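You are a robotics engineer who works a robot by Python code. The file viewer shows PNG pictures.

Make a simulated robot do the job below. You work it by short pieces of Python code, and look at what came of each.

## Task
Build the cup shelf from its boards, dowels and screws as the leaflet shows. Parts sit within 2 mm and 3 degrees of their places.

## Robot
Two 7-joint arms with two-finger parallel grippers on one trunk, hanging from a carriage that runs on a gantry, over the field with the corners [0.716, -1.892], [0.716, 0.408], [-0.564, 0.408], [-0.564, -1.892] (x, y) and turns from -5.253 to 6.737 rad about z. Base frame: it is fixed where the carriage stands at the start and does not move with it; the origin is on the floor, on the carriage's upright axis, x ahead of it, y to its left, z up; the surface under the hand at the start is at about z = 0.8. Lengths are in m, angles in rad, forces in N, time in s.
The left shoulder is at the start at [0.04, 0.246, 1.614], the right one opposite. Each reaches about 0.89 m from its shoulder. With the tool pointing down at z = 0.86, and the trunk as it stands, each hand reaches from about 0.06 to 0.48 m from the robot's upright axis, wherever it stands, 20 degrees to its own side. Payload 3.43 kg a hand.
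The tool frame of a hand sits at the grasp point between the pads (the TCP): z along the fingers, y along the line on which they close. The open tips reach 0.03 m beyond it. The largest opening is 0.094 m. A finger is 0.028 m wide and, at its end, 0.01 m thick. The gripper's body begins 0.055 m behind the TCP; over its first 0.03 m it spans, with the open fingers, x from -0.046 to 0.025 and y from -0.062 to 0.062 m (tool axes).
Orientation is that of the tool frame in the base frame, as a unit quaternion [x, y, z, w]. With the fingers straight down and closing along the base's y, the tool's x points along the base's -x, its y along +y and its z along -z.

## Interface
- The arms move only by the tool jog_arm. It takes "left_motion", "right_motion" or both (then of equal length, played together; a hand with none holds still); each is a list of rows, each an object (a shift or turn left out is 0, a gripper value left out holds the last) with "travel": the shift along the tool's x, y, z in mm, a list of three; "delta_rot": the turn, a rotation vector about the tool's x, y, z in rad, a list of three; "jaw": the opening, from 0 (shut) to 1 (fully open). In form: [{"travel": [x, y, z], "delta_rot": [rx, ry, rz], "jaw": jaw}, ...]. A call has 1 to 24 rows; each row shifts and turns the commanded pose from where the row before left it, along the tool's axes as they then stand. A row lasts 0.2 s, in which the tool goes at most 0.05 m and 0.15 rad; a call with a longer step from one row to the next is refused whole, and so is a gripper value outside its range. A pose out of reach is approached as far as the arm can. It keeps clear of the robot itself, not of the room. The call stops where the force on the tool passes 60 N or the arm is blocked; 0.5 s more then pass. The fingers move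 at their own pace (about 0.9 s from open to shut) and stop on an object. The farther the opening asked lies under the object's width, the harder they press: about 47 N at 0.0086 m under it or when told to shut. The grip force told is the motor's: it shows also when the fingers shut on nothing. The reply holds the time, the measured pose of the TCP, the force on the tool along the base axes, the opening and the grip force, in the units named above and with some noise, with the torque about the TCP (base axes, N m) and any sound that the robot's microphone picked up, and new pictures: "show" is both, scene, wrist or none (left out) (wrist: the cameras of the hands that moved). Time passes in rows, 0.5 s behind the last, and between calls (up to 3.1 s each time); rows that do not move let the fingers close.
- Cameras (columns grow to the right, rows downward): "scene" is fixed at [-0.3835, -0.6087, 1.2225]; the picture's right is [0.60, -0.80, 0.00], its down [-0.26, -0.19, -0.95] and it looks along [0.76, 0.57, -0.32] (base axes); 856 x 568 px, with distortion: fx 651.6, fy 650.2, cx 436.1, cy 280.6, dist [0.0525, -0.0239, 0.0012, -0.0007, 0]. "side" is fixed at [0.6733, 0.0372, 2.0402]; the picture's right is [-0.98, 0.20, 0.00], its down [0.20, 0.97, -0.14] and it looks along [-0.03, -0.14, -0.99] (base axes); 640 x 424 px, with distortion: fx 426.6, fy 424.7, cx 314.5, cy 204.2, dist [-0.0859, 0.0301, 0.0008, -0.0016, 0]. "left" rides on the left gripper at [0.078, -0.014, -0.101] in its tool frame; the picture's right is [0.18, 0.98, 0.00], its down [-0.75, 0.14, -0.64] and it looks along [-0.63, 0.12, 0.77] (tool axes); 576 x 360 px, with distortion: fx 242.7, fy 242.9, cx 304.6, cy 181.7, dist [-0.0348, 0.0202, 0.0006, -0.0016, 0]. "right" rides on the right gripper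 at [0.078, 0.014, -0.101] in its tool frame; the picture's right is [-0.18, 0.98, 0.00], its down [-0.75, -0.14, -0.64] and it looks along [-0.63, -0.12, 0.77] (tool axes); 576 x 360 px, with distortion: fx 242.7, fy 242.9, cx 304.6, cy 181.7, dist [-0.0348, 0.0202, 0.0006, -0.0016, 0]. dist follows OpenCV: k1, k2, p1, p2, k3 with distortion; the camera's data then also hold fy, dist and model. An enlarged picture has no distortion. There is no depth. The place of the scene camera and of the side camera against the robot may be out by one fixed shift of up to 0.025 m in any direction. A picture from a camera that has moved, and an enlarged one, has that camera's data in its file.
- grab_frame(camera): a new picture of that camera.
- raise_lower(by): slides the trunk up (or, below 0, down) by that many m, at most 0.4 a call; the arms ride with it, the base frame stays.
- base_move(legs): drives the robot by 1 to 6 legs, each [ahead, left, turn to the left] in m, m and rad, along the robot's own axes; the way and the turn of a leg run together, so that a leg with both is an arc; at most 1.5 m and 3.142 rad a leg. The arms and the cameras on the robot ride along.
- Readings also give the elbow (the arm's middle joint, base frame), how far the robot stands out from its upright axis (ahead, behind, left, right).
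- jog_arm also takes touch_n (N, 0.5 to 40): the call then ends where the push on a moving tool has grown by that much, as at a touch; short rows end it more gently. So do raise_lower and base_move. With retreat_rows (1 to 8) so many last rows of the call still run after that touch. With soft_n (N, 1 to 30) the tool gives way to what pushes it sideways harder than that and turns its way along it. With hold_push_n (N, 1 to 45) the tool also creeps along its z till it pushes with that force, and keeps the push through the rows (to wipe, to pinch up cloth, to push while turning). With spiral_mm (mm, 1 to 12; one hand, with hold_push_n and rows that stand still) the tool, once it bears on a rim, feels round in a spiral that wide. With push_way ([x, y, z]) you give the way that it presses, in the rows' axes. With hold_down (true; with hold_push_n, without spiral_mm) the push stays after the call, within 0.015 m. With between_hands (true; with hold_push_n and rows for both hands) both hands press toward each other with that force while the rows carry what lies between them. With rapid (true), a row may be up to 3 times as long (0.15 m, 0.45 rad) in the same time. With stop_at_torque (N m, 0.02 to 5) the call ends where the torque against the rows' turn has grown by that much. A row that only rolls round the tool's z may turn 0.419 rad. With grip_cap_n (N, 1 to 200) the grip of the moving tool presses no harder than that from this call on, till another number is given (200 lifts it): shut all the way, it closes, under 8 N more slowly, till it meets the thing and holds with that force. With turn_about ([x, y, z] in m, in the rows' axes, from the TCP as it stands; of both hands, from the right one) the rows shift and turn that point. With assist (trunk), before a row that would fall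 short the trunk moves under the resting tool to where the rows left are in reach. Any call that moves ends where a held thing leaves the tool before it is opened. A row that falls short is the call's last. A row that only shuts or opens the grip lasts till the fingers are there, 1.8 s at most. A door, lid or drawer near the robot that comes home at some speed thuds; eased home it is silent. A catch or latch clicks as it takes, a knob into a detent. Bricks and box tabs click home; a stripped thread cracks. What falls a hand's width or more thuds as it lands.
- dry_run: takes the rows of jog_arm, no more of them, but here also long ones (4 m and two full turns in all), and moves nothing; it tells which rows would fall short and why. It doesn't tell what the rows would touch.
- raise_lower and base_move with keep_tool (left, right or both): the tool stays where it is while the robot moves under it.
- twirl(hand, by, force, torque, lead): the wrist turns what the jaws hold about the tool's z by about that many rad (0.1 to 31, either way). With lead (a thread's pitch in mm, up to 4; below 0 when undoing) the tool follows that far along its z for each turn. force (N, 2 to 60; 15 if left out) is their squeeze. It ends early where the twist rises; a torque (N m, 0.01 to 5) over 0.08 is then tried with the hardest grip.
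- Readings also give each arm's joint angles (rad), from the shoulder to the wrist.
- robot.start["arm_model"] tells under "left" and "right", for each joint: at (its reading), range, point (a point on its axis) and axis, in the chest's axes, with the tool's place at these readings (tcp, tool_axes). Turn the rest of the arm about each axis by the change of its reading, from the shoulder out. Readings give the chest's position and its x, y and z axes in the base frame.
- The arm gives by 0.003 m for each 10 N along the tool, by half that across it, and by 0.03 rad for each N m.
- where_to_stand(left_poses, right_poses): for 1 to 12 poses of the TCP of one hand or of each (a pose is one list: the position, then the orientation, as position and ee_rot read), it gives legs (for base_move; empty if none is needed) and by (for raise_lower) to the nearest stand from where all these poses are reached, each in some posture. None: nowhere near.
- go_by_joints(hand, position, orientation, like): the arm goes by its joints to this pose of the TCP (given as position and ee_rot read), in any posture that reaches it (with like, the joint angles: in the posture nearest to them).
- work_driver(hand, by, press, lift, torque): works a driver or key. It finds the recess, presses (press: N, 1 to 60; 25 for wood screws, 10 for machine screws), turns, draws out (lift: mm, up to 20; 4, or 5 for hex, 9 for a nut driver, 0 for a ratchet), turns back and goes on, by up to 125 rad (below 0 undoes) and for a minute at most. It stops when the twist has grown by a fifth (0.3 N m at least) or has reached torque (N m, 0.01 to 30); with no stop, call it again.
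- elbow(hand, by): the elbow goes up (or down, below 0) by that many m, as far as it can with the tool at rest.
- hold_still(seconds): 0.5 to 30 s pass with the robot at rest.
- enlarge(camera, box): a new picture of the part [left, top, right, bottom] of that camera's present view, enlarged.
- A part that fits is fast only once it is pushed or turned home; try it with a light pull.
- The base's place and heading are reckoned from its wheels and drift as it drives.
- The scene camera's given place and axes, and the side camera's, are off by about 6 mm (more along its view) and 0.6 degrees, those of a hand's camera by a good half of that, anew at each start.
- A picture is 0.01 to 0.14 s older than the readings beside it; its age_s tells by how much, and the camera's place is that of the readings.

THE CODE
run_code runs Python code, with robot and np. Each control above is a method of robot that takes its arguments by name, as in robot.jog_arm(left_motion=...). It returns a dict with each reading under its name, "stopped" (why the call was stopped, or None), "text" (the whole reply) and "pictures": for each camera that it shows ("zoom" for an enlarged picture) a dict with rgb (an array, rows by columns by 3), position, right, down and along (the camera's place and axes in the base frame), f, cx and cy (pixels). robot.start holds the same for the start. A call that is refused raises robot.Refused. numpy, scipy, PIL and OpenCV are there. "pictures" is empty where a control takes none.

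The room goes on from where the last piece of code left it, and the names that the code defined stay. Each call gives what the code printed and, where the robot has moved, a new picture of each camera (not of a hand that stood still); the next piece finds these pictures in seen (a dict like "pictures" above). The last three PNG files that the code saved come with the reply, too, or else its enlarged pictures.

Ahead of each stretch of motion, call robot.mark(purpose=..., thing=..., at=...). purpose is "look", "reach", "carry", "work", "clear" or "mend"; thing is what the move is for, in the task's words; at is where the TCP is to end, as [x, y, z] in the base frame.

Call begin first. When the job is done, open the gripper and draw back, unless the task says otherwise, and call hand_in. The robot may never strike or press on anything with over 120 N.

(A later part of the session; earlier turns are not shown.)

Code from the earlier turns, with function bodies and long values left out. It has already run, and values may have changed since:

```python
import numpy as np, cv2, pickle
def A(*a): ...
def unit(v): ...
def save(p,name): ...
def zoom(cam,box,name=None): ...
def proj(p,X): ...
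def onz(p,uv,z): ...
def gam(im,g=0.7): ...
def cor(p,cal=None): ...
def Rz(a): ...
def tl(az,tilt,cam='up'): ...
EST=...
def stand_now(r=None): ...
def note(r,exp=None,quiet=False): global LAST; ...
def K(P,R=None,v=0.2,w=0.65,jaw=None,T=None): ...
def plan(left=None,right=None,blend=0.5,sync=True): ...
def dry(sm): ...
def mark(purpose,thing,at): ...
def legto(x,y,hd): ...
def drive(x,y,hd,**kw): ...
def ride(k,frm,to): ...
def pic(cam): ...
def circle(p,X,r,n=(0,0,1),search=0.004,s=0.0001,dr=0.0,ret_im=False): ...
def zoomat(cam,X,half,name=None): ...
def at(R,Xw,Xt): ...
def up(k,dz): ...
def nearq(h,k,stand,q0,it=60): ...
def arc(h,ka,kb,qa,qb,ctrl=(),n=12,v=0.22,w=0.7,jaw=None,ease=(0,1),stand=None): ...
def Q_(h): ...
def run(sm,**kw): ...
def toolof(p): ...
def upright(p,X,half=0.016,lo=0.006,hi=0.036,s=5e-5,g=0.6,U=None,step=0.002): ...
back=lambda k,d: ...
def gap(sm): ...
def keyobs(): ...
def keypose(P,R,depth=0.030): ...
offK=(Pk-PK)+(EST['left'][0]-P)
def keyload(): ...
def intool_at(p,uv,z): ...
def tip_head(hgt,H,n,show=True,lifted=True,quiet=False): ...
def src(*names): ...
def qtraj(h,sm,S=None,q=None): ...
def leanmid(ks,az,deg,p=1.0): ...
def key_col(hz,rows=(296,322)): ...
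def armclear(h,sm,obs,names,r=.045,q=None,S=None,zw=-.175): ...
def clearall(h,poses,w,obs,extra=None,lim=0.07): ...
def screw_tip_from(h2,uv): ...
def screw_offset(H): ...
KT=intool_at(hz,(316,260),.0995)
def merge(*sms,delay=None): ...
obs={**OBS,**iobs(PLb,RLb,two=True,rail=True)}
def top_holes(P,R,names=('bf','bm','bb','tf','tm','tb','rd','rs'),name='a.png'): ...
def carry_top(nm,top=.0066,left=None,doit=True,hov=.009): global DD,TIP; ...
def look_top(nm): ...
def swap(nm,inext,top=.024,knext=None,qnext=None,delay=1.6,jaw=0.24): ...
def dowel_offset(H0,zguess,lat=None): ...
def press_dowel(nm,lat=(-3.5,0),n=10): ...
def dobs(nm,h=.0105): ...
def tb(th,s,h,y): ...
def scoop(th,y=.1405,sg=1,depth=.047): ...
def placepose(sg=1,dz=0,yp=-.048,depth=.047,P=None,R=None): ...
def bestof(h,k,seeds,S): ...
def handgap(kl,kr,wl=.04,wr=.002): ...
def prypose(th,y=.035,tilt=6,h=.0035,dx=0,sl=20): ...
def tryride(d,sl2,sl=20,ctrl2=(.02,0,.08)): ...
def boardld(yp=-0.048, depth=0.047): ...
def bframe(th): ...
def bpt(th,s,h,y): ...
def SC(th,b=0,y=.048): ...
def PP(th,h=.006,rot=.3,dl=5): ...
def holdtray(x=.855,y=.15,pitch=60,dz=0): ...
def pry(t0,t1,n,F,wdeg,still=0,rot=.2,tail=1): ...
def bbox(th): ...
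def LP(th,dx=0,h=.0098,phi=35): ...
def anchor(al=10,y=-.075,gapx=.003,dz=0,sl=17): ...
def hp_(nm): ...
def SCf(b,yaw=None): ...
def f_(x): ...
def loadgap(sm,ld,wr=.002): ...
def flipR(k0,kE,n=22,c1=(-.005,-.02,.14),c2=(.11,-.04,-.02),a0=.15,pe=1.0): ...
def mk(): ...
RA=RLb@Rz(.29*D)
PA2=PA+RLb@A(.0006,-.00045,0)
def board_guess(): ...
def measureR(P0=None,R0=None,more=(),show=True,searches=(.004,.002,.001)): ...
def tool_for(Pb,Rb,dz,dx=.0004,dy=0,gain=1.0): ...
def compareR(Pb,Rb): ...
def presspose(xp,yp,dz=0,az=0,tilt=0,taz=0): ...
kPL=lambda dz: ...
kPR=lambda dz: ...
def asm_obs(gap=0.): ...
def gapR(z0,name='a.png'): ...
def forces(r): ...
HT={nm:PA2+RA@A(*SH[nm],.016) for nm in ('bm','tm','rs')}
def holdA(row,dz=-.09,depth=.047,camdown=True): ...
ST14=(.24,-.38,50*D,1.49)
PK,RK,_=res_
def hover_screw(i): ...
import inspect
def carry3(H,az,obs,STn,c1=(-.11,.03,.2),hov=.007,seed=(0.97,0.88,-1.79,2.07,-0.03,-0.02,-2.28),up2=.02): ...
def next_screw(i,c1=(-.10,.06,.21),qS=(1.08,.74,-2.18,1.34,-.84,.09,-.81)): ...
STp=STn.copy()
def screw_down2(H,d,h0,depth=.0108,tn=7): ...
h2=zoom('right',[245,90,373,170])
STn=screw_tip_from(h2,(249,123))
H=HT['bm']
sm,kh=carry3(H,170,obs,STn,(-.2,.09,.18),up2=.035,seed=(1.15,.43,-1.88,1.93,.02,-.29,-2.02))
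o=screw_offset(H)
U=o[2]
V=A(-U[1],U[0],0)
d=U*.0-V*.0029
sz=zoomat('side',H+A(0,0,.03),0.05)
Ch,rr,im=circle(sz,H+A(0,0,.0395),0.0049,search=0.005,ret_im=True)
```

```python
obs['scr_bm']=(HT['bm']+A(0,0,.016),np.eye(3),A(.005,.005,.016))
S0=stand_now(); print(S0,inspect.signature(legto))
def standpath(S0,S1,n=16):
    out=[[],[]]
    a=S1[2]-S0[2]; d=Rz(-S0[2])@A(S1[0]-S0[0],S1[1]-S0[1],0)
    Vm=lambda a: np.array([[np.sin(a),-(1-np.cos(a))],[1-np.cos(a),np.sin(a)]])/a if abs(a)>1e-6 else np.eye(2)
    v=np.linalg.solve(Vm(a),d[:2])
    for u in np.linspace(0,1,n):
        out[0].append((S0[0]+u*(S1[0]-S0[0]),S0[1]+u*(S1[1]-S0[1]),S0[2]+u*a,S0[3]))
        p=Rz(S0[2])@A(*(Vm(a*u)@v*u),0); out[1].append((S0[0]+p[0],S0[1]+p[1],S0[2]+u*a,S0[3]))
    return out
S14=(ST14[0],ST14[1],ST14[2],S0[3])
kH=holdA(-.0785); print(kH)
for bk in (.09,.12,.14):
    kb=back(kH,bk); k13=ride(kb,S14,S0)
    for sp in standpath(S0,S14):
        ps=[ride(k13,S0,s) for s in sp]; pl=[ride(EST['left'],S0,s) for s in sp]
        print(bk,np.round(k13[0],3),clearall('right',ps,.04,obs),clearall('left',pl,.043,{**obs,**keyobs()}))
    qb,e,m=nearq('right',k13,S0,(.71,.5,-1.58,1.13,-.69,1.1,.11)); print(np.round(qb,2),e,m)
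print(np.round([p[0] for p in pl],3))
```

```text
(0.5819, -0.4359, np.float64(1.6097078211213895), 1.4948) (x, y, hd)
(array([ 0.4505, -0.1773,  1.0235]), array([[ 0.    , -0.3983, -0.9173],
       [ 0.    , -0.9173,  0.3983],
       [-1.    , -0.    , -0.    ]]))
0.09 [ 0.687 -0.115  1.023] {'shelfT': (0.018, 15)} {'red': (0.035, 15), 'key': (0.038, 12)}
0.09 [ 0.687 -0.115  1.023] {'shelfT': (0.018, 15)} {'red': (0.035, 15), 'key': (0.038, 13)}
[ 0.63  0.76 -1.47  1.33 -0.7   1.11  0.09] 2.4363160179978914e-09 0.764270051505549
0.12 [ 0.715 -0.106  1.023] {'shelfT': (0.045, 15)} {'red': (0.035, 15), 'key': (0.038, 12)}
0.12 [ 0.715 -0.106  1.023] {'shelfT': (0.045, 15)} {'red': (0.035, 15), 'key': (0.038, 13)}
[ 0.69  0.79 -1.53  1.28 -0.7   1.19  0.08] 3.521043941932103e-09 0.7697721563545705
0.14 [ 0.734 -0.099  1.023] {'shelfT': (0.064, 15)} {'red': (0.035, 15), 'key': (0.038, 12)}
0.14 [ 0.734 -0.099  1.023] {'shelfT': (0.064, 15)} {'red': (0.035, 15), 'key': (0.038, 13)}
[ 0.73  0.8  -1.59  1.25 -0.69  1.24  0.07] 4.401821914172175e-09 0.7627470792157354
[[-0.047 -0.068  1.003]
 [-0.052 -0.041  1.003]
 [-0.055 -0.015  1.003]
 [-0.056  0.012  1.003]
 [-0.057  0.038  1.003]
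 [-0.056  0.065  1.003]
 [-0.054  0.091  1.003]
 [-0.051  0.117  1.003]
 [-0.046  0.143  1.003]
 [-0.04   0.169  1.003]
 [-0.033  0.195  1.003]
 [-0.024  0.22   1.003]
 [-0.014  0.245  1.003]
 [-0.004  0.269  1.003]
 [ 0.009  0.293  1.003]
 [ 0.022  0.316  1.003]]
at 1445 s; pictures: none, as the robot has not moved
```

```python
kb=back(kH,.10); k13=ride(kb,S14,S0); qb,e,m=nearq('right',k13,S0,(.63,.76,-1.47,1.33,-.7,1.11,.09))
k0=EST['right']; k1=up(back(k0,.05),.012); u=unit(-k0[1][:,2])
for c in [(.09,.03,.03),(.07,.02,.05)]:
    ks=[K(None,None,T=0.6,jaw=0.3),K(k1,v=0.1)]+arc('right',k1,k13,Q_('right'),qb,ctrl=[k1[0]+u*.08+A(0,0,.01),k13[0]+A(c[0]*.3,c[1],c[2]+.06)],w=0.74,jaw=0.42)
    sm=plan(right=ks); M,Q,E=qtraj('right',sm)
    print(len(M),'margin',M.min().round(2),'elbow x',E[:,0].max().round(3),armclear('right',sm,obs,['window','sideR','shelfB','shelfT','leaflet']),clearall('right',sm['right'][0][6:],.04,obs),np.round(Q[-1],2))
print(dry(sm))
```

```text
29 margin 0.47 elbow x 1.094 (0.041, 'window', 15) {'shelfB': (0.052, 0), 'sideR': (0.035, 0), 'scr_bm': (0.044, 0)} [ 0.68  0.79 -1.56  1.33 -0.58  1.15  0.17]
29 margin 0.47 elbow x 1.096 (0.039, 'window', 15) {'shelfB': (0.053, 0), 'sideR': (0.035, 0), 'scr_bm': (0.044, 0)} [ 0.69  0.79 -1.58  1.34 -0.56  1.15  0.19]
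every row is in reach
at 1445 s; pictures: scene, side
```

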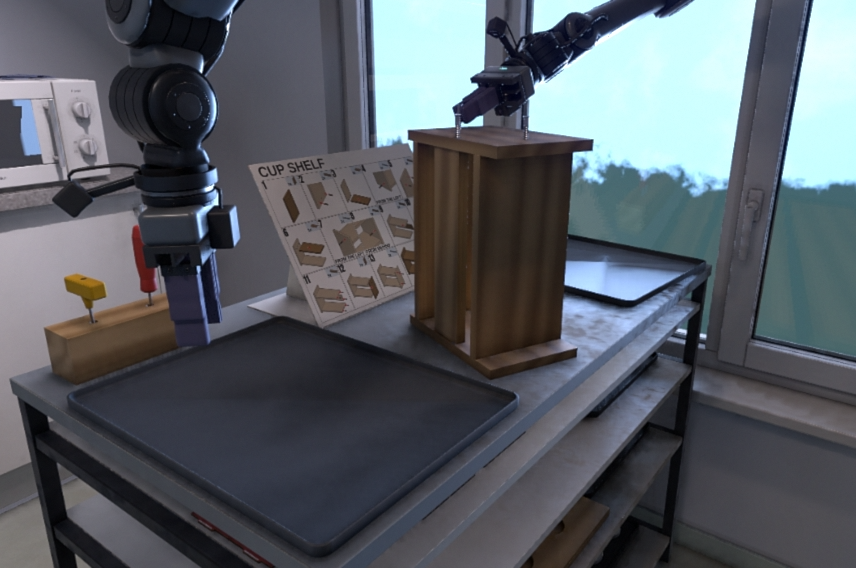

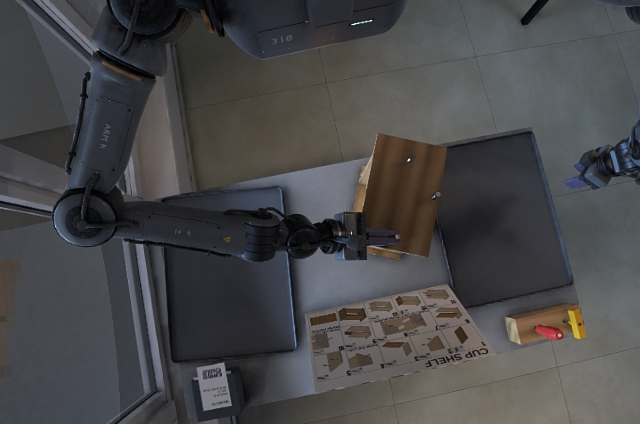

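```python
ks=[K(None,None,T=0.6,jaw=0.3),K(k1,v=0.1)]+arc('right',k1,k13,Q_('right'),qb,ctrl=[k1[0]+u*.065+A(0,0,.005),k13[0]+A(.0,.03,.08)],w=0.74,jaw=0.42)
sm=plan(right=ks); M,Q,E=qtraj('right',sm); c=clearall('right',sm['right'][0][6:],.04,obs); print(E[:,0].max(),c)
assert E[:,0].max()<1.092 and min(v[0] for v in c.values())>.018
mark('clear','screw',k13[0]); r=run(sm)
for nm in ('rs','tm','bm'):
    Ch,rr,im=circle(zoomat('side',HT[nm]+A(0,0,.03),0.05),HT[nm]+A(0,0,.0312),0.0049,search=0.005,ret_im=True); print(nm,'standing',(Ch-HT[nm])*1e3)
cN=zoomat('scene',H+A(0,0,.025),0.05); im,U=upright(cN,H,half=.02,hi=.05,lo=.004,s=1e-4); save(im,'b.png')
```

```text
1.0846098215692517 {'shelfB': (0.044, 5), 'sideR': (0.027, 4), 'scr_bm': (0.043, 0)}
L [-0.0472 -0.0675  1.0032] F [1.0, -0.1, -0.5] T [0.0, 0.02, 0.02] w 0.0427 0.0 q [ 1.37  1.21 -2.13  1.19 -0.83  0.22 -0.8 ]  off [-0.2  0.   0. ] mm [0. 0. 0.] mrad
R [ 0.6965 -0.1121  1.023 ] F [-0.9, -0.3, 0.4] T [-0.02, 0.01, 0.03] w 0.0392 0.0 q [ 0.67  0.77 -1.53  1.3  -0.64  1.16  0.13]  off [ 0.6  0.2 -0.9] mm [-1.  6. -1.] mrad
t 1452.3 stand [ 0.582 -0.437  1.61   1.496] stopped: None ["right joints allow a turn about the tool's z of: [3.316, -4.363]", 'stops so far: 2']
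rs standing [-1.2 -1.5 31.2]
tm standing [ 0.   0.2 31.2]
bm standing [ 4.7  0.5 31.2]
at 1452 s; pictures: scene, right, side, b.png
```

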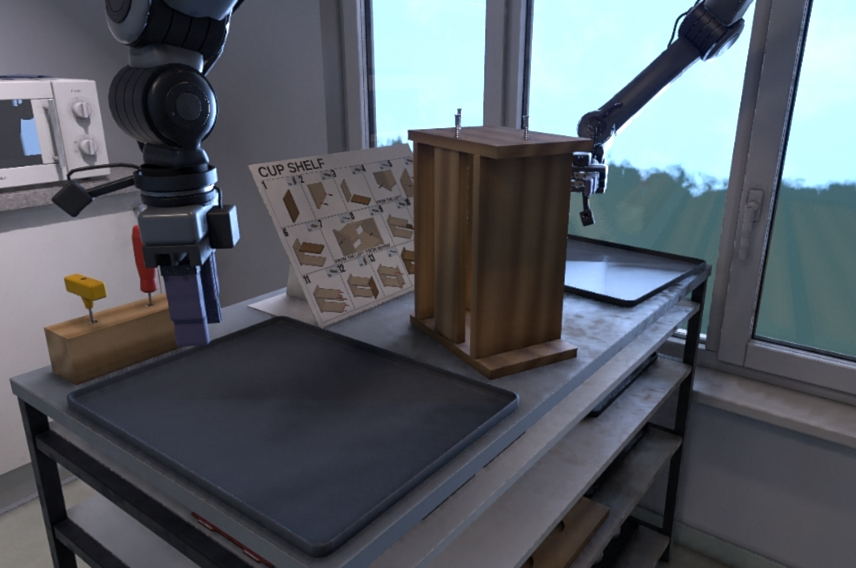

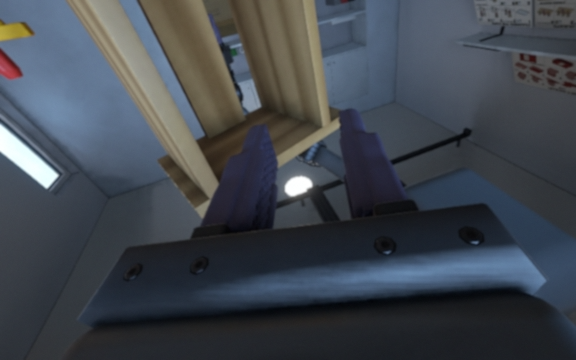

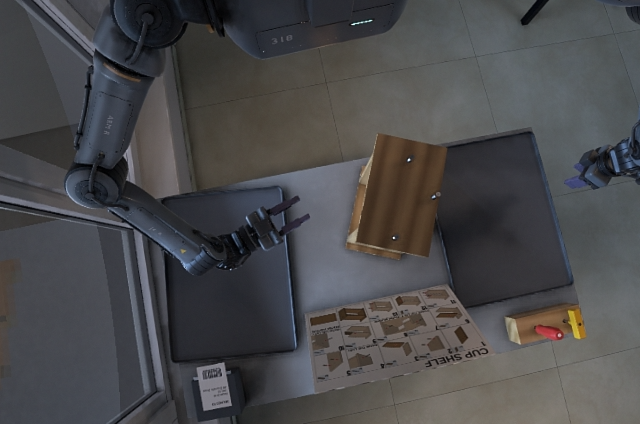

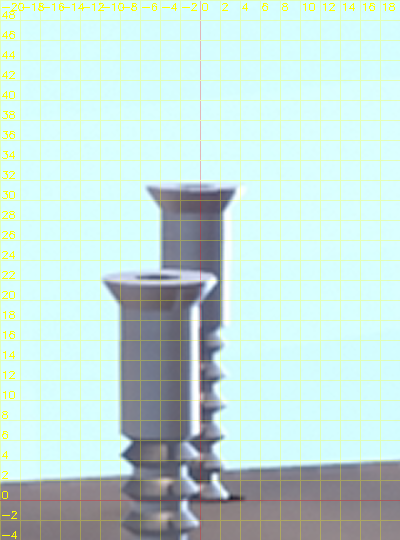

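```python
ims=[]
for nm in ('rs','tm','bm'):
    z=zoomat('side',HT[nm]+A(0,0,.03),0.03)
    Ch,rr,im=circle(z,HT[nm]+A(0,0,.0312),0.0049,search=0.002,ret_im=True); print(nm,'standing',(Ch-HT[nm])*1e3,rr); ims.append(cv2.resize(im,(360,360)))
save(np.hstack(ims),'a.png')
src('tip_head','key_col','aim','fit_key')
```

```text
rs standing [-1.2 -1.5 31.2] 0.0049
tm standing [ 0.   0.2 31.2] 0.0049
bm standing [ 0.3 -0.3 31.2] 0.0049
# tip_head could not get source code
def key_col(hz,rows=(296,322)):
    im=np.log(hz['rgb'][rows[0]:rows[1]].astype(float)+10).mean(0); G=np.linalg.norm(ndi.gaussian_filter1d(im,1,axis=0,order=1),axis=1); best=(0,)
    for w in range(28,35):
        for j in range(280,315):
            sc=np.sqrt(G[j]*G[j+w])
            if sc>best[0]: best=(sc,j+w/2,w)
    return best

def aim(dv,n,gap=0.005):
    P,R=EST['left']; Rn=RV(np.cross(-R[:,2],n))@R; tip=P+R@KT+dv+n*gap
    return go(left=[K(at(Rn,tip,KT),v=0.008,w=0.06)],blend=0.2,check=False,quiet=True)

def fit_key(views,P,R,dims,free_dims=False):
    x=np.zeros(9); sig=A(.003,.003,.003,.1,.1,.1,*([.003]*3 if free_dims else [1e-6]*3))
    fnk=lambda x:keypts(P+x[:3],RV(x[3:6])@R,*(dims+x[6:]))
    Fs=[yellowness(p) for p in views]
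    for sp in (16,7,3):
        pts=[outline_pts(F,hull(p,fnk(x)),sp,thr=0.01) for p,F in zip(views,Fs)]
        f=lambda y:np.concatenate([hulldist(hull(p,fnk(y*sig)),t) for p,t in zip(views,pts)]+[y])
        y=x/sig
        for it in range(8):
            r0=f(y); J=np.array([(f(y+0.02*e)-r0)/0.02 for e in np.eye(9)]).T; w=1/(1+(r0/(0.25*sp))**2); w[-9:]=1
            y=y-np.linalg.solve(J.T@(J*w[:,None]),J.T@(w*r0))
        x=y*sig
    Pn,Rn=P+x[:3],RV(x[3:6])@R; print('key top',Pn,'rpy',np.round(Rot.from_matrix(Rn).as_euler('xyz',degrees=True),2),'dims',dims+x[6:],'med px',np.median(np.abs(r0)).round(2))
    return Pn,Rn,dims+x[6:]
at 1452 s; pictures: a.png
```

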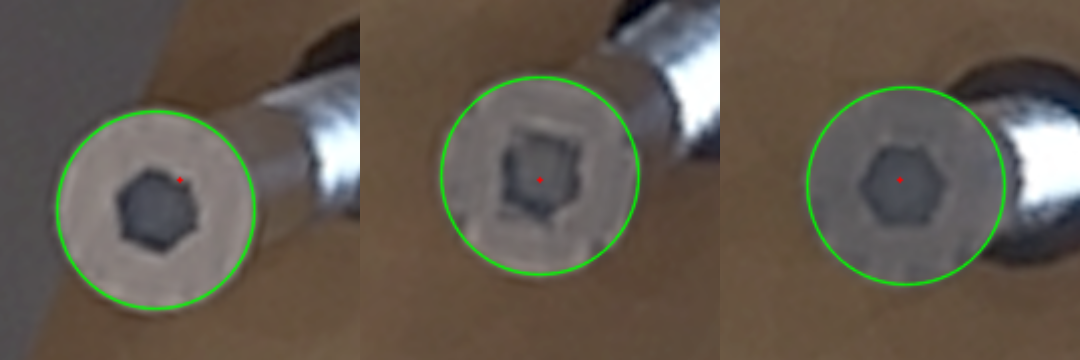

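```python
HEAD0={'rs':A(-1.2,-1.5,0)*1e-3,'tm':A(0,.2,0)*1e-3,'bm':A(.3,-.3,0)*1e-3}
kK=keypose(PK+offK,RK); mark('reach','hex key',kK[0])
r=drive(.24,-.38,50)
print(EST['left'],EST['right'],kK)
hz=zoomat('left',PK+offK,0.06); save(hz['rgb'],'a.png')
```

```text
leg [-0.058  0.35  -0.737]
L [0.0209 0.31   1.0027] F [-0.1, -0.3, 0.4] T [-0.01, 0.02, -0.03] w 0.0427 0.1 q [ 1.37  1.21 -2.13  1.18 -0.83  0.22 -0.8 ] 
R [ 0.5456 -0.2167  1.0219] F [-0.7, 0.3, 0.0] T [0.03, 0.0, 0.02] w 0.0392 0.1 q [ 0.67  0.77 -1.53  1.31 -0.64  1.15  0.13] 
t 1454.9 stand [ 0.244 -0.383  0.881  1.495] stopped: None ['stops so far: 2']
(array([0.0209, 0.31  , 1.0027]), array([[-0.011 ,  0.9996,  0.027 ],
       [ 0.9997,  0.0116, -0.0211],
       [-0.0214,  0.0267, -0.9994]])) (array([ 0.5456, -0.2167,  1.0219]), array([[-0.0016, -0.3908, -0.9205],
       [ 0.0061, -0.9205,  0.3907],
       [-1.    , -0.005 ,  0.0039]])) (array([0.0215, 0.3138, 0.9053]), array([[-0.0099,  0.9996,  0.0283],
       [ 0.9998,  0.0104, -0.0172],
       [-0.0175,  0.0281, -0.9995]]))
at 1455 s; pictures: scene, right, left, side, a.png
```

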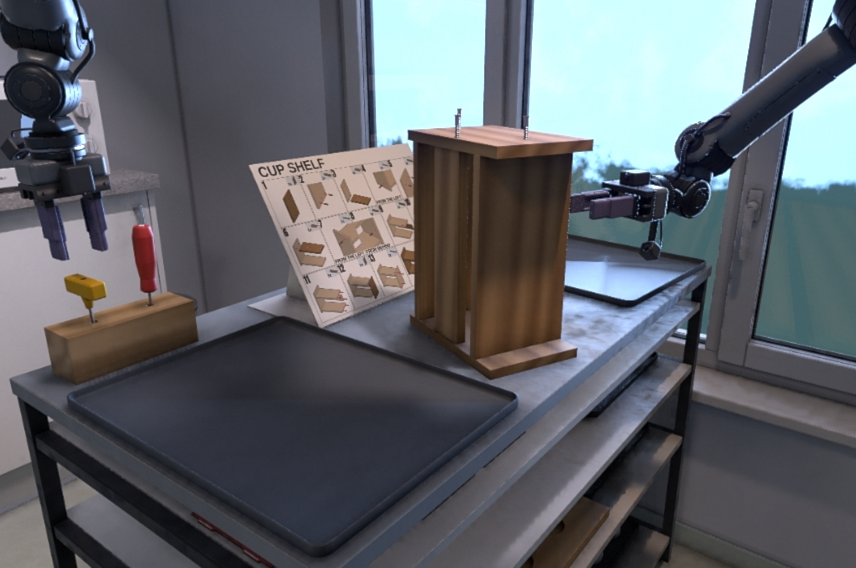

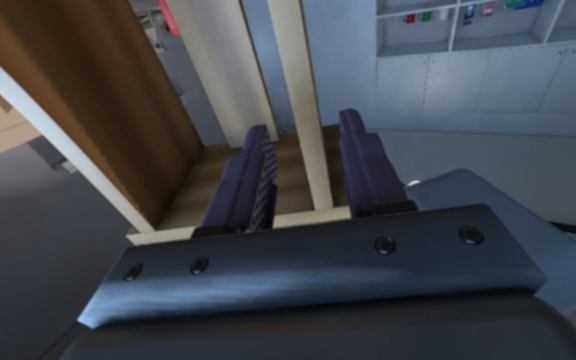

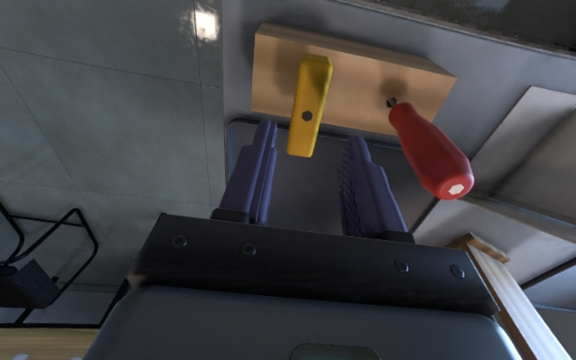

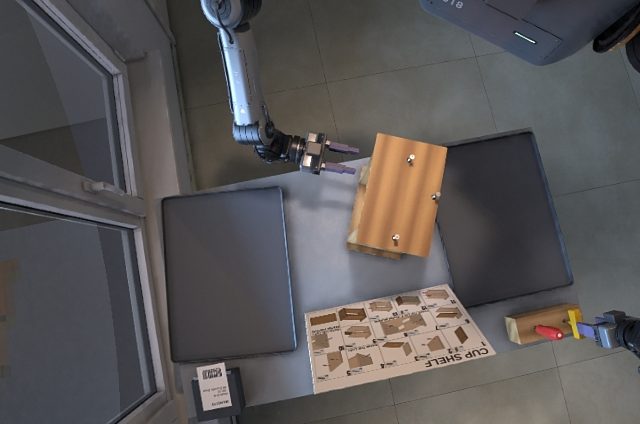

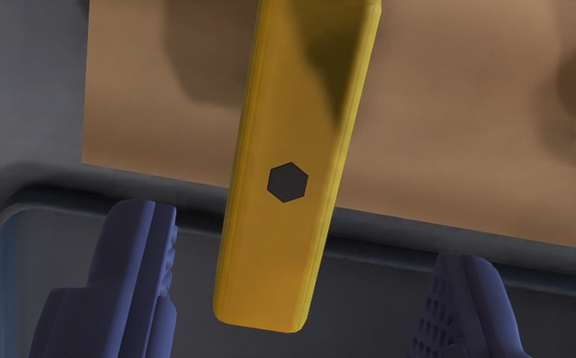

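```python
q=cor(hz); Ck=onz(q,(288,182),PK[2]+offK[2]); P,R=toolof(hz); print('key top seen',Ck,'vs',PK+offK,(Ck-PK-offK)*1e3,'EST-tool',(EST['left'][0]-P)*1e3)
# handle direction
e1=onz(q,(259,325),PK[2]); e2=onz(q,(319,0),PK[2]); d=unit(e2-e1); print('handle az',np.degrees(np.arctan2(d[1],d[0])),np.degrees(np.arctan2(RK[1,1],RK[0,1])))
hr=pic('right'); q=cor(hr)
im=hr['rgb'].copy()
def pts(c,h):
    return [(PA2+RA@A(.08,c+s*h,z)) for s in (-1,1) for z in (0,-.14)]
im=cv2.resize(gam(im),None,fx=2,fy=2,interpolation=cv2.INTER_CUBIC)
for s in (-1,1):
    uv=np.array([proj(q,PA2+RA@A(.08,-.0785+s*.008,z)) for z in np.linspace(0,-.16,9)]).reshape(-1,2)
    for u_ in uv: cv2.circle(im,(int(u_[0]*2+.5),int(u_[1]*2+.5)),2,(255,0,0),-1)
save(im,'b.png')
```

```text
key top seen [0.0211 0.3142 0.9353] vs [0.0206 0.3143 0.9353] [ 0.4612 -0.1634  0.    ] EST-tool [ 0.2203 -1.3903 -0.1309]
handle az 91.60520784739732 90.56867672498464
at 1455 s; pictures: b.png
```

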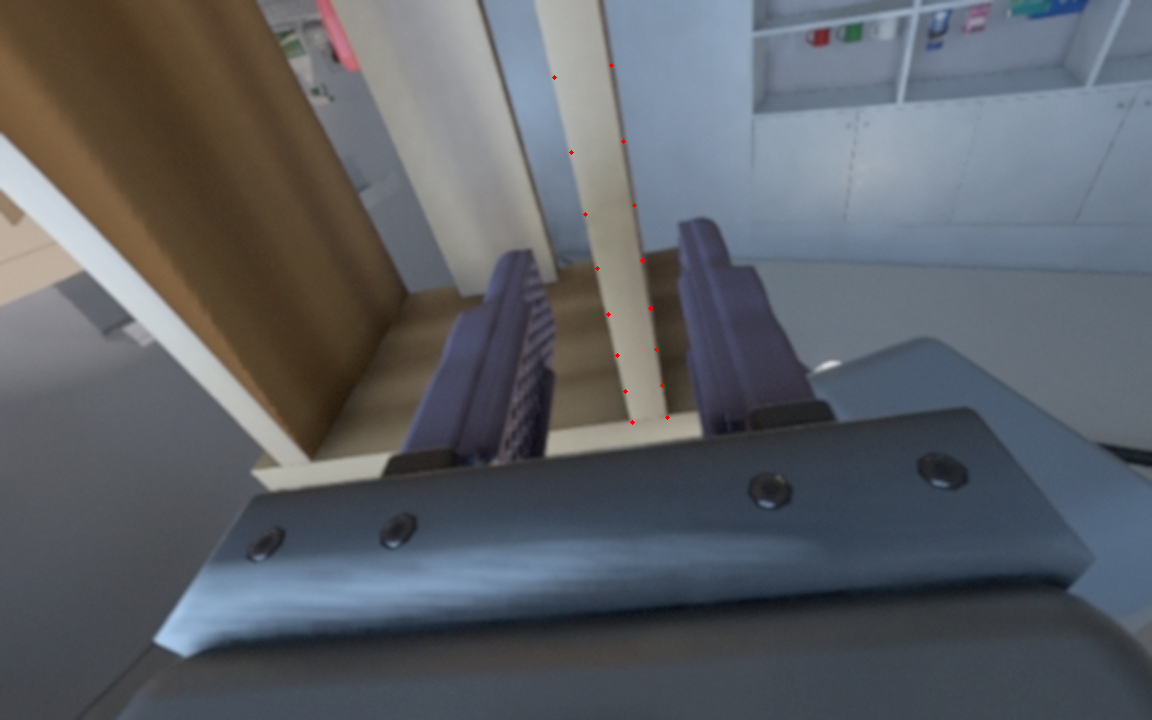

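```python
Pr,Rr=toolof(hr); dEr=EST['right'][0]-Pr; dEl=EST['left'][0]-P; print(dEr*1e3)
offK=Ck+dEl-PK; RK2=Rz(np.radians(.4))@RK
kK=keypose(PK+offK,RK2); kH2=(kH[0]+dEr+RA[:,1]*.0003,kH[1])
sm=plan(left=[K(back(kK,.05),v=0.1),K(kK,v=0.06)],right=[K(back(kH2,.07),v=0.08),K(kH2,v=0.07)],sync=False)
print(clearall('left',sm['left'][0],.0427,{**obs,**keyobs()}),clearall('right',sm['right'][0],.039,obs))
mark('reach','hex key',kK[0]); r=run(sm,touch_n=8)
assert not r['stopped']
r=note(robot.jog_arm(left_motion=[{'jaw':0}],right_motion=[{'jaw':0}]))
KEYHOME=(EST['left'][0].copy(),EST['left'][1].copy())
```

```text
[-0.354   0.4916 -1.1089]
{'block': (0.004, 9), 'red': (0.016, 9), 'key': (0.009, 3)} {'shelfT': (0.007, 9), 'railI': (0.067, 9), 'sideR': (0.045, 9)}
L [0.0219 0.312  0.9055] F [-0.7, 0.5, -0.1] T [0.0, 0.0, -0.01] w 0.0427 0.2 q [ 1.06  0.98 -2.11  0.85 -0.61  0.36 -0.74]  off [-0.5 -0.6  0.6] mm [-4.  1. -6.] mrad
R [ 0.4508 -0.177   1.0231] F [-0.3, 0.5, -0.9] T [0.0, 0.03, -0.03] w 0.0392 0.0 q [ 0.55  0.67 -1.42  1.43 -0.57  0.91  0.21]  off [ 1.  -0.9  1.4] mm [-2. -2. -2.] mrad
t 1460.4 stand [ 0.243 -0.383  0.88   1.495] stopped: None ["left joints allow a turn about the tool's z of: [2.443, -6.283]", "right joints allow a turn about the tool's z of: [3.316, -4.189]", 'stops so far: 2']
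L [0.0221 0.312  0.9059] F [-0.2, -0.4, 0.7] T [0.0, 0.03, 0.0] w 0.0255 47.1 q [ 1.06  0.98 -2.1   0.85 -0.61  0.36 -0.74] 
R [ 0.4516 -0.1771  1.0238] F [0.8, 0.9, -0.6] T [0.13, 0.13, 0.01] w 0.0203 46.9 q [ 0.55  0.67 -1.42  1.43 -0.57  0.91  0.21] 
t 1461.6 stand [ 0.244 -0.383  0.88   1.495] stopped: None ["left joints allow a turn about the tool's z of: [2.443, -6.283]", "right joints allow a turn about the tool's z of: [3.316, -4.189]", 'stops so far: 2']
at 1462 s; pictures: scene, right, left, side
```

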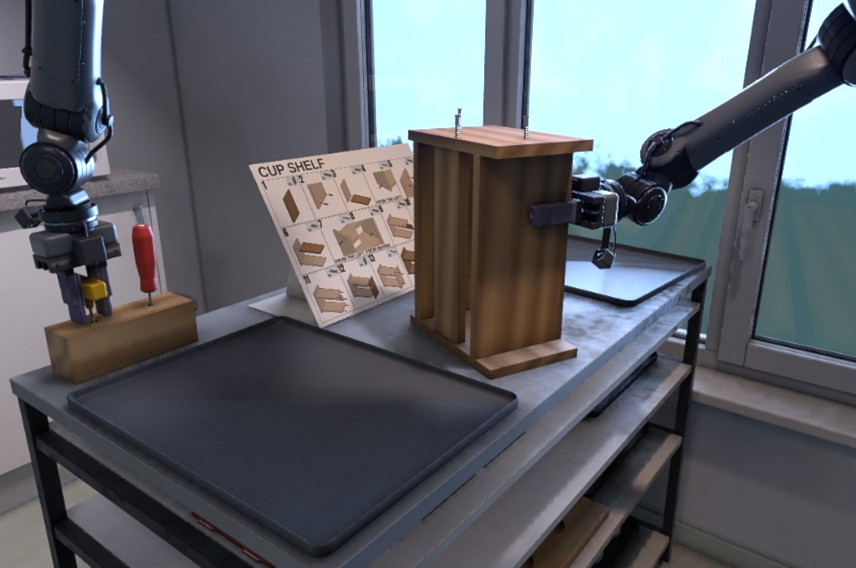

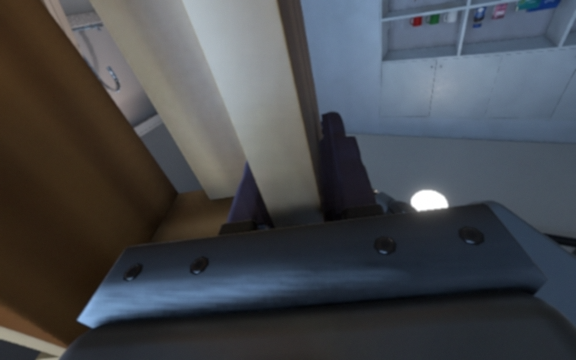

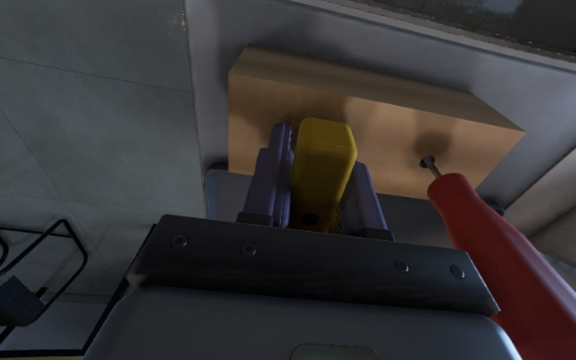

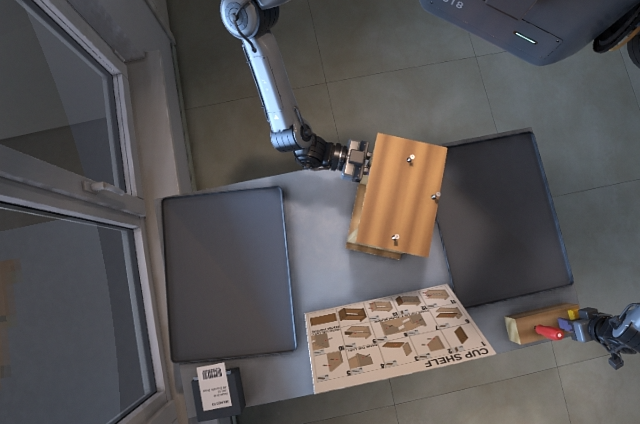

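```python
def key_over2(H,hgt,q7=2.7,hov=.012,seed=(1.91,.32,-1.96,1.74,-1.24,.27,.6),ctrl=None,lean=(-35,12)):
    k=at(tl(90,0,'up'),H+A(0,0,hgt+hov),KT); qi,e,m=nearq('left',k,stand_now(),seed)
    kh=at(k[1]@Rz(-(q7-qi[6])),H+A(0,0,hgt+hov),KT); qi=qi.copy(); qi[6]=q7; qi,e,m=nearq('left',kh,stand_now(),qi)
    k0=EST['left']; k1=back(k0,.078); k2=up(kh,.025); q1,e,m=nearq('left',k1,stand_now(),Q_('left'))
    ks=[K(k1,v=0.12)]+leanmid(arc('left',k1,k2,q1,qi,ctrl=ctrl or [k1[0]+A(0,-.03,.16),A(.22,.17,1.30),k2[0]+A(-.07,.03,.03)],w=0.74,n=16),*lean)+[K(kh,v=0.06)]
    sm=plan(left=ks,blend=.3); M,Q,E=qtraj('left',sm)
    print(len(M),'margin',M.min().round(2),int(M.argmin()),np.round(Q[-1],2),clearall('left',sm['left'][0][4:],.026,obs,keyload()),'hands',gap(sm))
    return sm,kh
for lean in [(-35,12),(80,18),(0,0),(-35,20),(20,15)]:
    print(lean); sm,kh=key_over2(HT['bm']+HEAD0['bm'],.0312,lean=lean)
```

```text
(-35, 12)
26 margin 0.12 21 [ 1.96  0.29 -1.93  1.81 -1.25  0.31  2.66] {'block': (0.042, 0), 'red': (0.035, 2), 'shelfB': (0.058, 21), 'sideR': (0.042, 21), 'scr_bm': (0.01, 21)} hands (0.227, 25)
(80, 18)
25 margin 0.11 16 [ 1.97  0.28 -1.94  1.81 -1.24  0.32  2.67] {'block': (0.046, 0), 'red': (0.023, 2), 'shelfB': (0.058, 20), 'sideR': (0.042, 20), 'scr_bm': (0.01, 20)} hands (0.227, 24)
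(0, 0)
25 margin 0.13 13 [ 1.97  0.28 -1.94  1.81 -1.24  0.31  2.67] {'block': (0.047, 0), 'red': (0.036, 2), 'shelfB': (0.058, 20), 'sideR': (0.042, 20), 'scr_bm': (0.01, 20)} hands (0.227, 24)
(-35, 20)
26 margin 0.11 22 [ 1.96  0.29 -1.92  1.81 -1.26  0.31  2.66] {'block': (0.044, 0), 'red': (0.035, 2), 'shelfB': (0.058, 21), 'sideR': (0.042, 21), 'scr_bm': (0.01, 21)} hands (0.227, 25)
(20, 15)
25 margin 0.12 21 [ 1.96  0.29 -1.92  1.81 -1.25  0.31  2.66] {'block': (0.048, 0), 'red': (0.025, 2), 'shelfB': (0.058, 20), 'sideR': (0.042, 20), 'scr_bm': (0.01, 20)} hands (0.227, 24)
at 1462 s; pictures: none, as the robot has not moved
```

```python
am=robot.start['arm_model']['left']; print([j['range'] for j in am['joints']] if 'joints' in am else am)
sm,kh=key_over2(HT['bm']+HEAD0['bm'],.0312,lean=(0,0)); M,Q,E=qtraj('left',sm); print(np.round(Q[::2],2)); print(np.round(M,2)); print(dry(sm))
```

```text
{'at': [0.12776, -0.04573, -0.33563, 1.46067, -0.03142, -1.59628, 0.36966], 'range': [[-1.15192, 2.96706], [-0.2, 2.56563], [-2.56563, 2.56563], [0.03491, 2.51327], [-1.46608, 1.46608], [-2.00713, 2.00713], [-3.00197, 3.00197]], 'point': [[0.04, 0.1732, 0.0], [0.04, 0.2462, 0.0], [0.0529, 0.2415, -0.1007], [0.1124, 0.2204, -0.3314], [0.38, 0.1262, -0.3555], [0.4528, 0.0979, -0.3535], [0.4529, 0.0979, -0.4085]], 'axis': [[0.0, -1.0, 0.0], [0.9918, 0.0, 0.1275], [-0.1273, 0.0457, 0.9908], [-0.3321, -0.9432, 0.0008], [-0.0238, 0.0092, 0.9997], [-0.3615, -0.9324, 0.0], [-0.0001, 0.0, 1.0]], 'slides': [False, False, False, False, False, False, False], 'tcp': [0.4529, 0.0979, -0.5435], 'tool_axes': [[-1.0, 0.0001, -0.0001], [0.0001, 1.0, 0.0], [0.0001, 0.0, -1.0]]}
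25 margin 0.13 13 [ 1.97  0.28 -1.94  1.81 -1.24  0.31  2.67] {'block': (0.047, 0), 'red': (0.036, 2), 'shelfB': (0.058, 20), 'sideR': (0.042, 20), 'scr_bm': (0.01, 20)} hands (0.227, 24)
[[ 1.09  1.01 -2.1   0.89 -0.63  0.34 -0.74]
 [ 1.22  1.12 -2.11  1.05 -0.72  0.28 -0.77]
 [ 1.36  1.26 -2.07  1.22 -0.87  0.25 -0.71]
 [ 1.5   1.42 -1.97  1.44 -1.06  0.25 -0.45]
 [ 1.6   1.48 -1.87  1.64 -1.21  0.25 -0.11]
 [ 1.68  1.46 -1.8   1.82 -1.3   0.28  0.29]
 [ 1.74  1.37 -1.76  1.96 -1.34  0.3   0.72]
 [ 1.8   1.2  -1.74  2.05 -1.33  0.32  1.18]
 [ 1.86  0.97 -1.74  2.06 -1.32  0.33  1.65]
 [ 1.9   0.68 -1.76  1.99 -1.31  0.33  2.1 ]
 [ 1.95  0.42 -1.82  1.87 -1.32  0.33  2.47]
 [ 1.97  0.29 -1.9   1.81 -1.28  0.33  2.66]
 [ 1.97  0.28 -1.94  1.81 -1.24  0.31  2.67]]
[0.46 0.46 0.46 0.47 0.5  0.5  0.41 0.33 0.26 0.21 0.17 0.14 0.13 0.13 0.13 0.14 0.15 0.16 0.16 0.15 0.15 0.16 0.18 0.21 0.23]
every row is in reach
at 1462 s; pictures: scene, side
```

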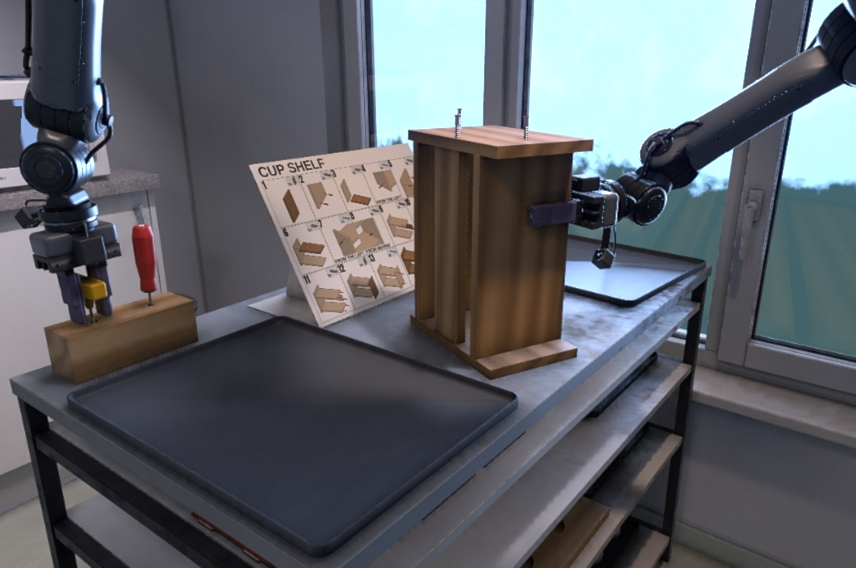

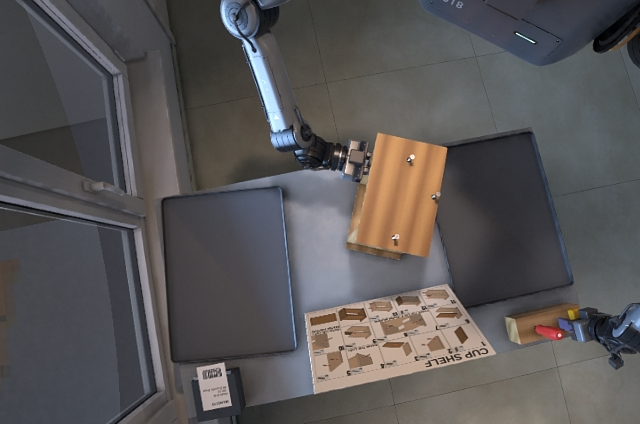

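```python
for lean in [(-35,8,2),(-35,12,3),(-70,10,2),(-100,10,2),(0,10,2),(-140,10,2)]:
    print(lean); sm,kh=key_over2(HT['bm']+HEAD0['bm'],.0312,lean=lean); print(np.round(qtraj('left',sm)[0][8:],2))
```

```text
(-35, 8, 2)
25 margin 0.13 20 [ 1.97  0.29 -1.93  1.81 -1.24  0.31  2.67] {'block': (0.048, 0), 'red': (0.036, 2), 'shelfB': (0.058, 20), 'sideR': (0.042, 20), 'scr_bm': (0.01, 20)} hands (0.227, 24)
[0.28 0.24 0.22 0.21 0.21 0.21 0.21 0.2  0.18 0.16 0.14 0.13 0.13 0.14 0.17 0.2  0.22]
(-35, 12, 3)
25 margin 0.12 19 [ 1.97  0.29 -1.93  1.81 -1.24  0.31  2.66] {'block': (0.049, 0), 'red': (0.036, 2), 'shelfB': (0.058, 20), 'sideR': (0.042, 20), 'scr_bm': (0.01, 20)} hands (0.227, 24)
[0.28 0.25 0.24 0.24 0.25 0.25 0.25 0.22 0.19 0.15 0.13 0.12 0.12 0.13 0.17 0.2  0.22]
(-70, 10, 2)
25 margin 0.14 11 [ 1.97  0.29 -1.94  1.81 -1.24  0.31  2.67] {'block': (0.048, 0), 'red': (0.038, 2), 'shelfB': (0.058, 20), 'sideR': (0.042, 20), 'scr_bm': (0.01, 20)} hands (0.227, 24)
[0.22 0.17 0.14 0.14 0.14 0.16 0.17 0.18 0.18 0.17 0.16 0.15 0.14 0.15 0.18 0.21 0.23]
(-100, 10, 2)
25 margin 0.07 11 [ 1.97  0.28 -1.94  1.81 -1.23  0.32  2.67] {'block': (0.048, 0), 'red': (0.04, 2), 'shelfB': (0.058, 20), 'sideR': (0.042, 20), 'scr_bm': (0.01, 20)} hands (0.227, 24)
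[0.18 0.12 0.08 0.07 0.08 0.1  0.13 0.16 0.17 0.18 0.18 0.17 0.16 0.16 0.19 0.22 0.23]
(0, 10, 2)
25 margin 0.12 20 [ 1.97  0.29 -1.93  1.81 -1.25  0.31  2.66] {'block': (0.049, 0), 'red': (0.033, 2), 'shelfB': (0.058, 20), 'sideR': (0.042, 20), 'scr_bm': (0.01, 20)} hands (0.227, 24)
[0.34 0.31 0.3  0.29 0.29 0.28 0.26 0.24 0.2  0.17 0.14 0.13 0.12 0.13 0.17 0.2  0.22]
(-140, 10, 2)
25 margin 0.02 11 [ 1.98  0.28 -1.95  1.81 -1.23  0.32  2.67] {'block': (0.047, 0), 'red': (0.04, 2), 'shelfB': (0.058, 20), 'sideR': (0.042, 20), 'scr_bm': (0.01, 20)} hands (0.227, 24)
[0.16 0.09 0.05 0.02 0.02 0.04 0.08 0.12 0.16 0.18 0.19 0.19 0.18 0.18 0.2  0.23 0.24]
at 1462 s; pictures: none, as the robot has not moved
```

```python
H=HT['bm']; nrm=A(0,0,1.)
sm,kh=key_over2(H+HEAD0['bm'],.0312,lean=(-35,10,2))
mark('carry','hex key',kh[0]); r=run(sm)
hz=zoom('left',[255,62,351,122]); save(gam(hz['rgb']),'a.png'); print(key_col(hz))
cN=zoomat('scene',H+A(0,0,.035),0.05); im,U=upright(cN,H,half=.02,hi=.07,lo=.004,s=1e-4); save(im,'b.png')
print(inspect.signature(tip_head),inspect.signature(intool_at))
```

```text
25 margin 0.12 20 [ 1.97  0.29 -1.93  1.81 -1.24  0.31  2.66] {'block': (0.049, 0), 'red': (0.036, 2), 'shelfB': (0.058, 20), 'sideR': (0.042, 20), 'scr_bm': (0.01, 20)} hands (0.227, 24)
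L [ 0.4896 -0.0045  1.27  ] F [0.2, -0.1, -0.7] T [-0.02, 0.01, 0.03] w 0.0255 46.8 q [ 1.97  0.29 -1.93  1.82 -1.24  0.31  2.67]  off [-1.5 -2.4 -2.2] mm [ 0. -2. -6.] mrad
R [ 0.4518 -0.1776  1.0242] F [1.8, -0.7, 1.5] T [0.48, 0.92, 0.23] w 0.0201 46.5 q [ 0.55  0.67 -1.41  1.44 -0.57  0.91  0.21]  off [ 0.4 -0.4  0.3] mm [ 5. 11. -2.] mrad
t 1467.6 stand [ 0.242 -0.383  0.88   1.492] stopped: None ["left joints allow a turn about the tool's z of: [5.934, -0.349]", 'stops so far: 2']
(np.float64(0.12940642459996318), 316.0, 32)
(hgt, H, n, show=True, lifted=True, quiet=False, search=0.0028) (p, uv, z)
at 1468 s; pictures: scene, right, left, side, a.png, b.png
```

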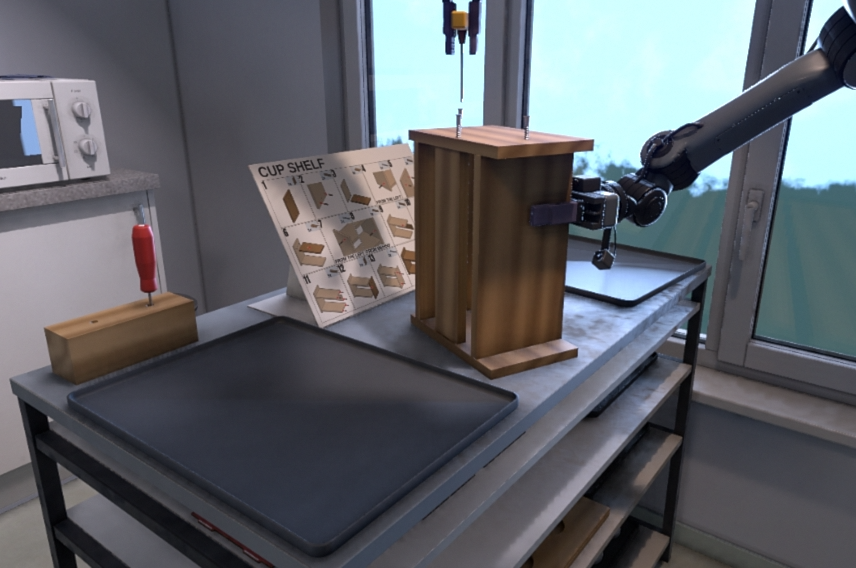

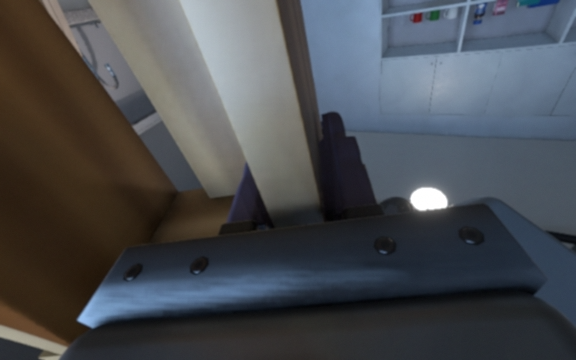

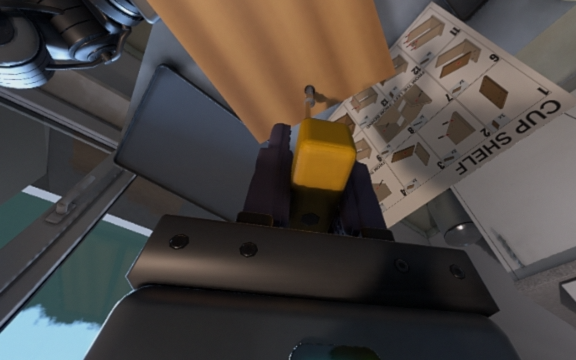

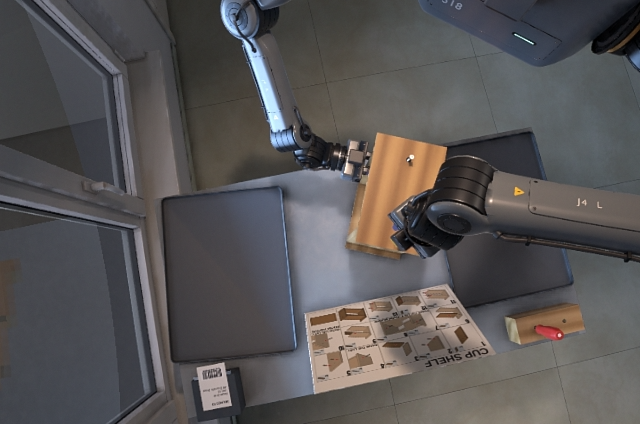

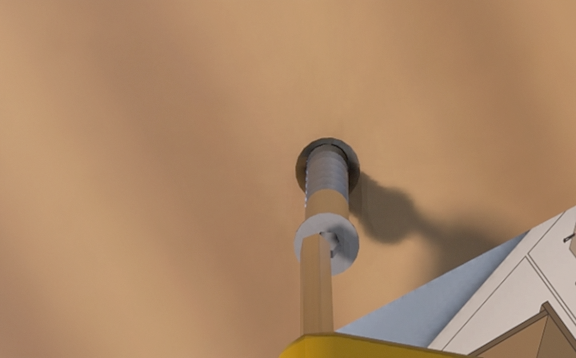

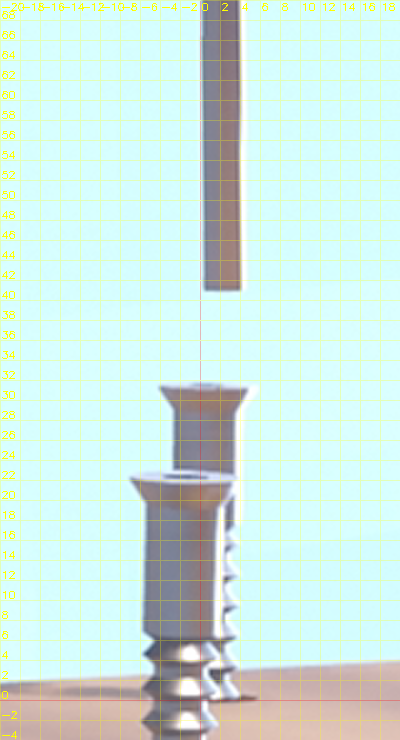

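```python
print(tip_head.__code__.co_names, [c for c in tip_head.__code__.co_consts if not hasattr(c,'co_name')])
save(cv2.resize(gam(hz['rgb'])[190:300,260:380],None,fx=7,fy=7,interpolation=cv2.INTER_CUBIC),'a.png')
import dis, io
b=io.StringIO(); dis.dis(tip_head,file=b); L=[l for l in b.getvalue().split('\n') if any(k in l for k in ('LOAD_GLOBAL','LOAD_FAST','LOAD_CONST','STORE','BINARY_OP','CALL','COMPARE','JUMP'))]
import re
print(' '.join((re.search(r'\((.*)\)\s*$',l).group(1) if re.search(r'\((.*)\)\s*$',l) else 'CALL') if 'STORE' not in l else '=>'+(re.search(r'\((.*)\)\s*$',l).group(1) if re.search(r'\((.*)\)\s*$',l) else '')+'\n' for l in L).replace(' + NULL','').replace('NULL + ',''))
```

```text
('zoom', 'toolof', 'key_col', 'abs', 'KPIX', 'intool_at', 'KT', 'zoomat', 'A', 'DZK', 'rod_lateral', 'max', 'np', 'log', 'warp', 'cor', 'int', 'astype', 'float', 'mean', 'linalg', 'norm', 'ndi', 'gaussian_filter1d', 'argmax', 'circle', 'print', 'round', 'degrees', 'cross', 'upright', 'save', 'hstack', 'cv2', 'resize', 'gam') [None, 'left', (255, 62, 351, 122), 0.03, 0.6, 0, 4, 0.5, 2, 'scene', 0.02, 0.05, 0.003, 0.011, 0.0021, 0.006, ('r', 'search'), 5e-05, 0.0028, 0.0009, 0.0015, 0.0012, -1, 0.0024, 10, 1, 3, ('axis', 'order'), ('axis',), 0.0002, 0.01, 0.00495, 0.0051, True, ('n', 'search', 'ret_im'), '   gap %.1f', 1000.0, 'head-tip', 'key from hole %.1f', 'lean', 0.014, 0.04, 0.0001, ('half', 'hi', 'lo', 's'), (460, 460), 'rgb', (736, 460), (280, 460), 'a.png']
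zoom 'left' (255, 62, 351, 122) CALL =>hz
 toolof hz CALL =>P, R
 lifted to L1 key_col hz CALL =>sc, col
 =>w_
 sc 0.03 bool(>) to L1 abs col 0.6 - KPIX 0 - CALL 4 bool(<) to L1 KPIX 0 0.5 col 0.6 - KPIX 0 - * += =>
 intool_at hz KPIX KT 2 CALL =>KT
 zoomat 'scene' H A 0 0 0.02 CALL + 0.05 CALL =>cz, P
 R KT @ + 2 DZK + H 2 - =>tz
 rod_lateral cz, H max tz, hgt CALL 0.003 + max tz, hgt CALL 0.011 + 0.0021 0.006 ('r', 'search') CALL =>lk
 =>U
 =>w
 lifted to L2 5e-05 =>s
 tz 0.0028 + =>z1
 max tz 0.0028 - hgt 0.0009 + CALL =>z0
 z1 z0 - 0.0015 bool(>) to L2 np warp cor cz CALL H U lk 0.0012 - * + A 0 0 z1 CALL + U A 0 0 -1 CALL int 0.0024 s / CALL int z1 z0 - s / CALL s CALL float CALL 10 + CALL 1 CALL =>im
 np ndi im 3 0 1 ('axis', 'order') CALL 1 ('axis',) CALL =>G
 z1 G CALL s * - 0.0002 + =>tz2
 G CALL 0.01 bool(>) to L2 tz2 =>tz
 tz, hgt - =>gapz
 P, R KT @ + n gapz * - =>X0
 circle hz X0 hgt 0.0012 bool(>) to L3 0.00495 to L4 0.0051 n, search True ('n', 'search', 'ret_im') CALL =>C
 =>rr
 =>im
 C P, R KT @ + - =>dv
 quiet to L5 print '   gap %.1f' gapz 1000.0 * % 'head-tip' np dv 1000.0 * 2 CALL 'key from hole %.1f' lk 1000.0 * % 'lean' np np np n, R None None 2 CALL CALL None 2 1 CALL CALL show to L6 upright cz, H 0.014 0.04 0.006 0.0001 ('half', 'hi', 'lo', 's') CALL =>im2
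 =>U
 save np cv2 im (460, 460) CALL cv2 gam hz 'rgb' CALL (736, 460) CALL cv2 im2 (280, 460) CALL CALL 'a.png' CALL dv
at 1468 s; pictures: a.png
```

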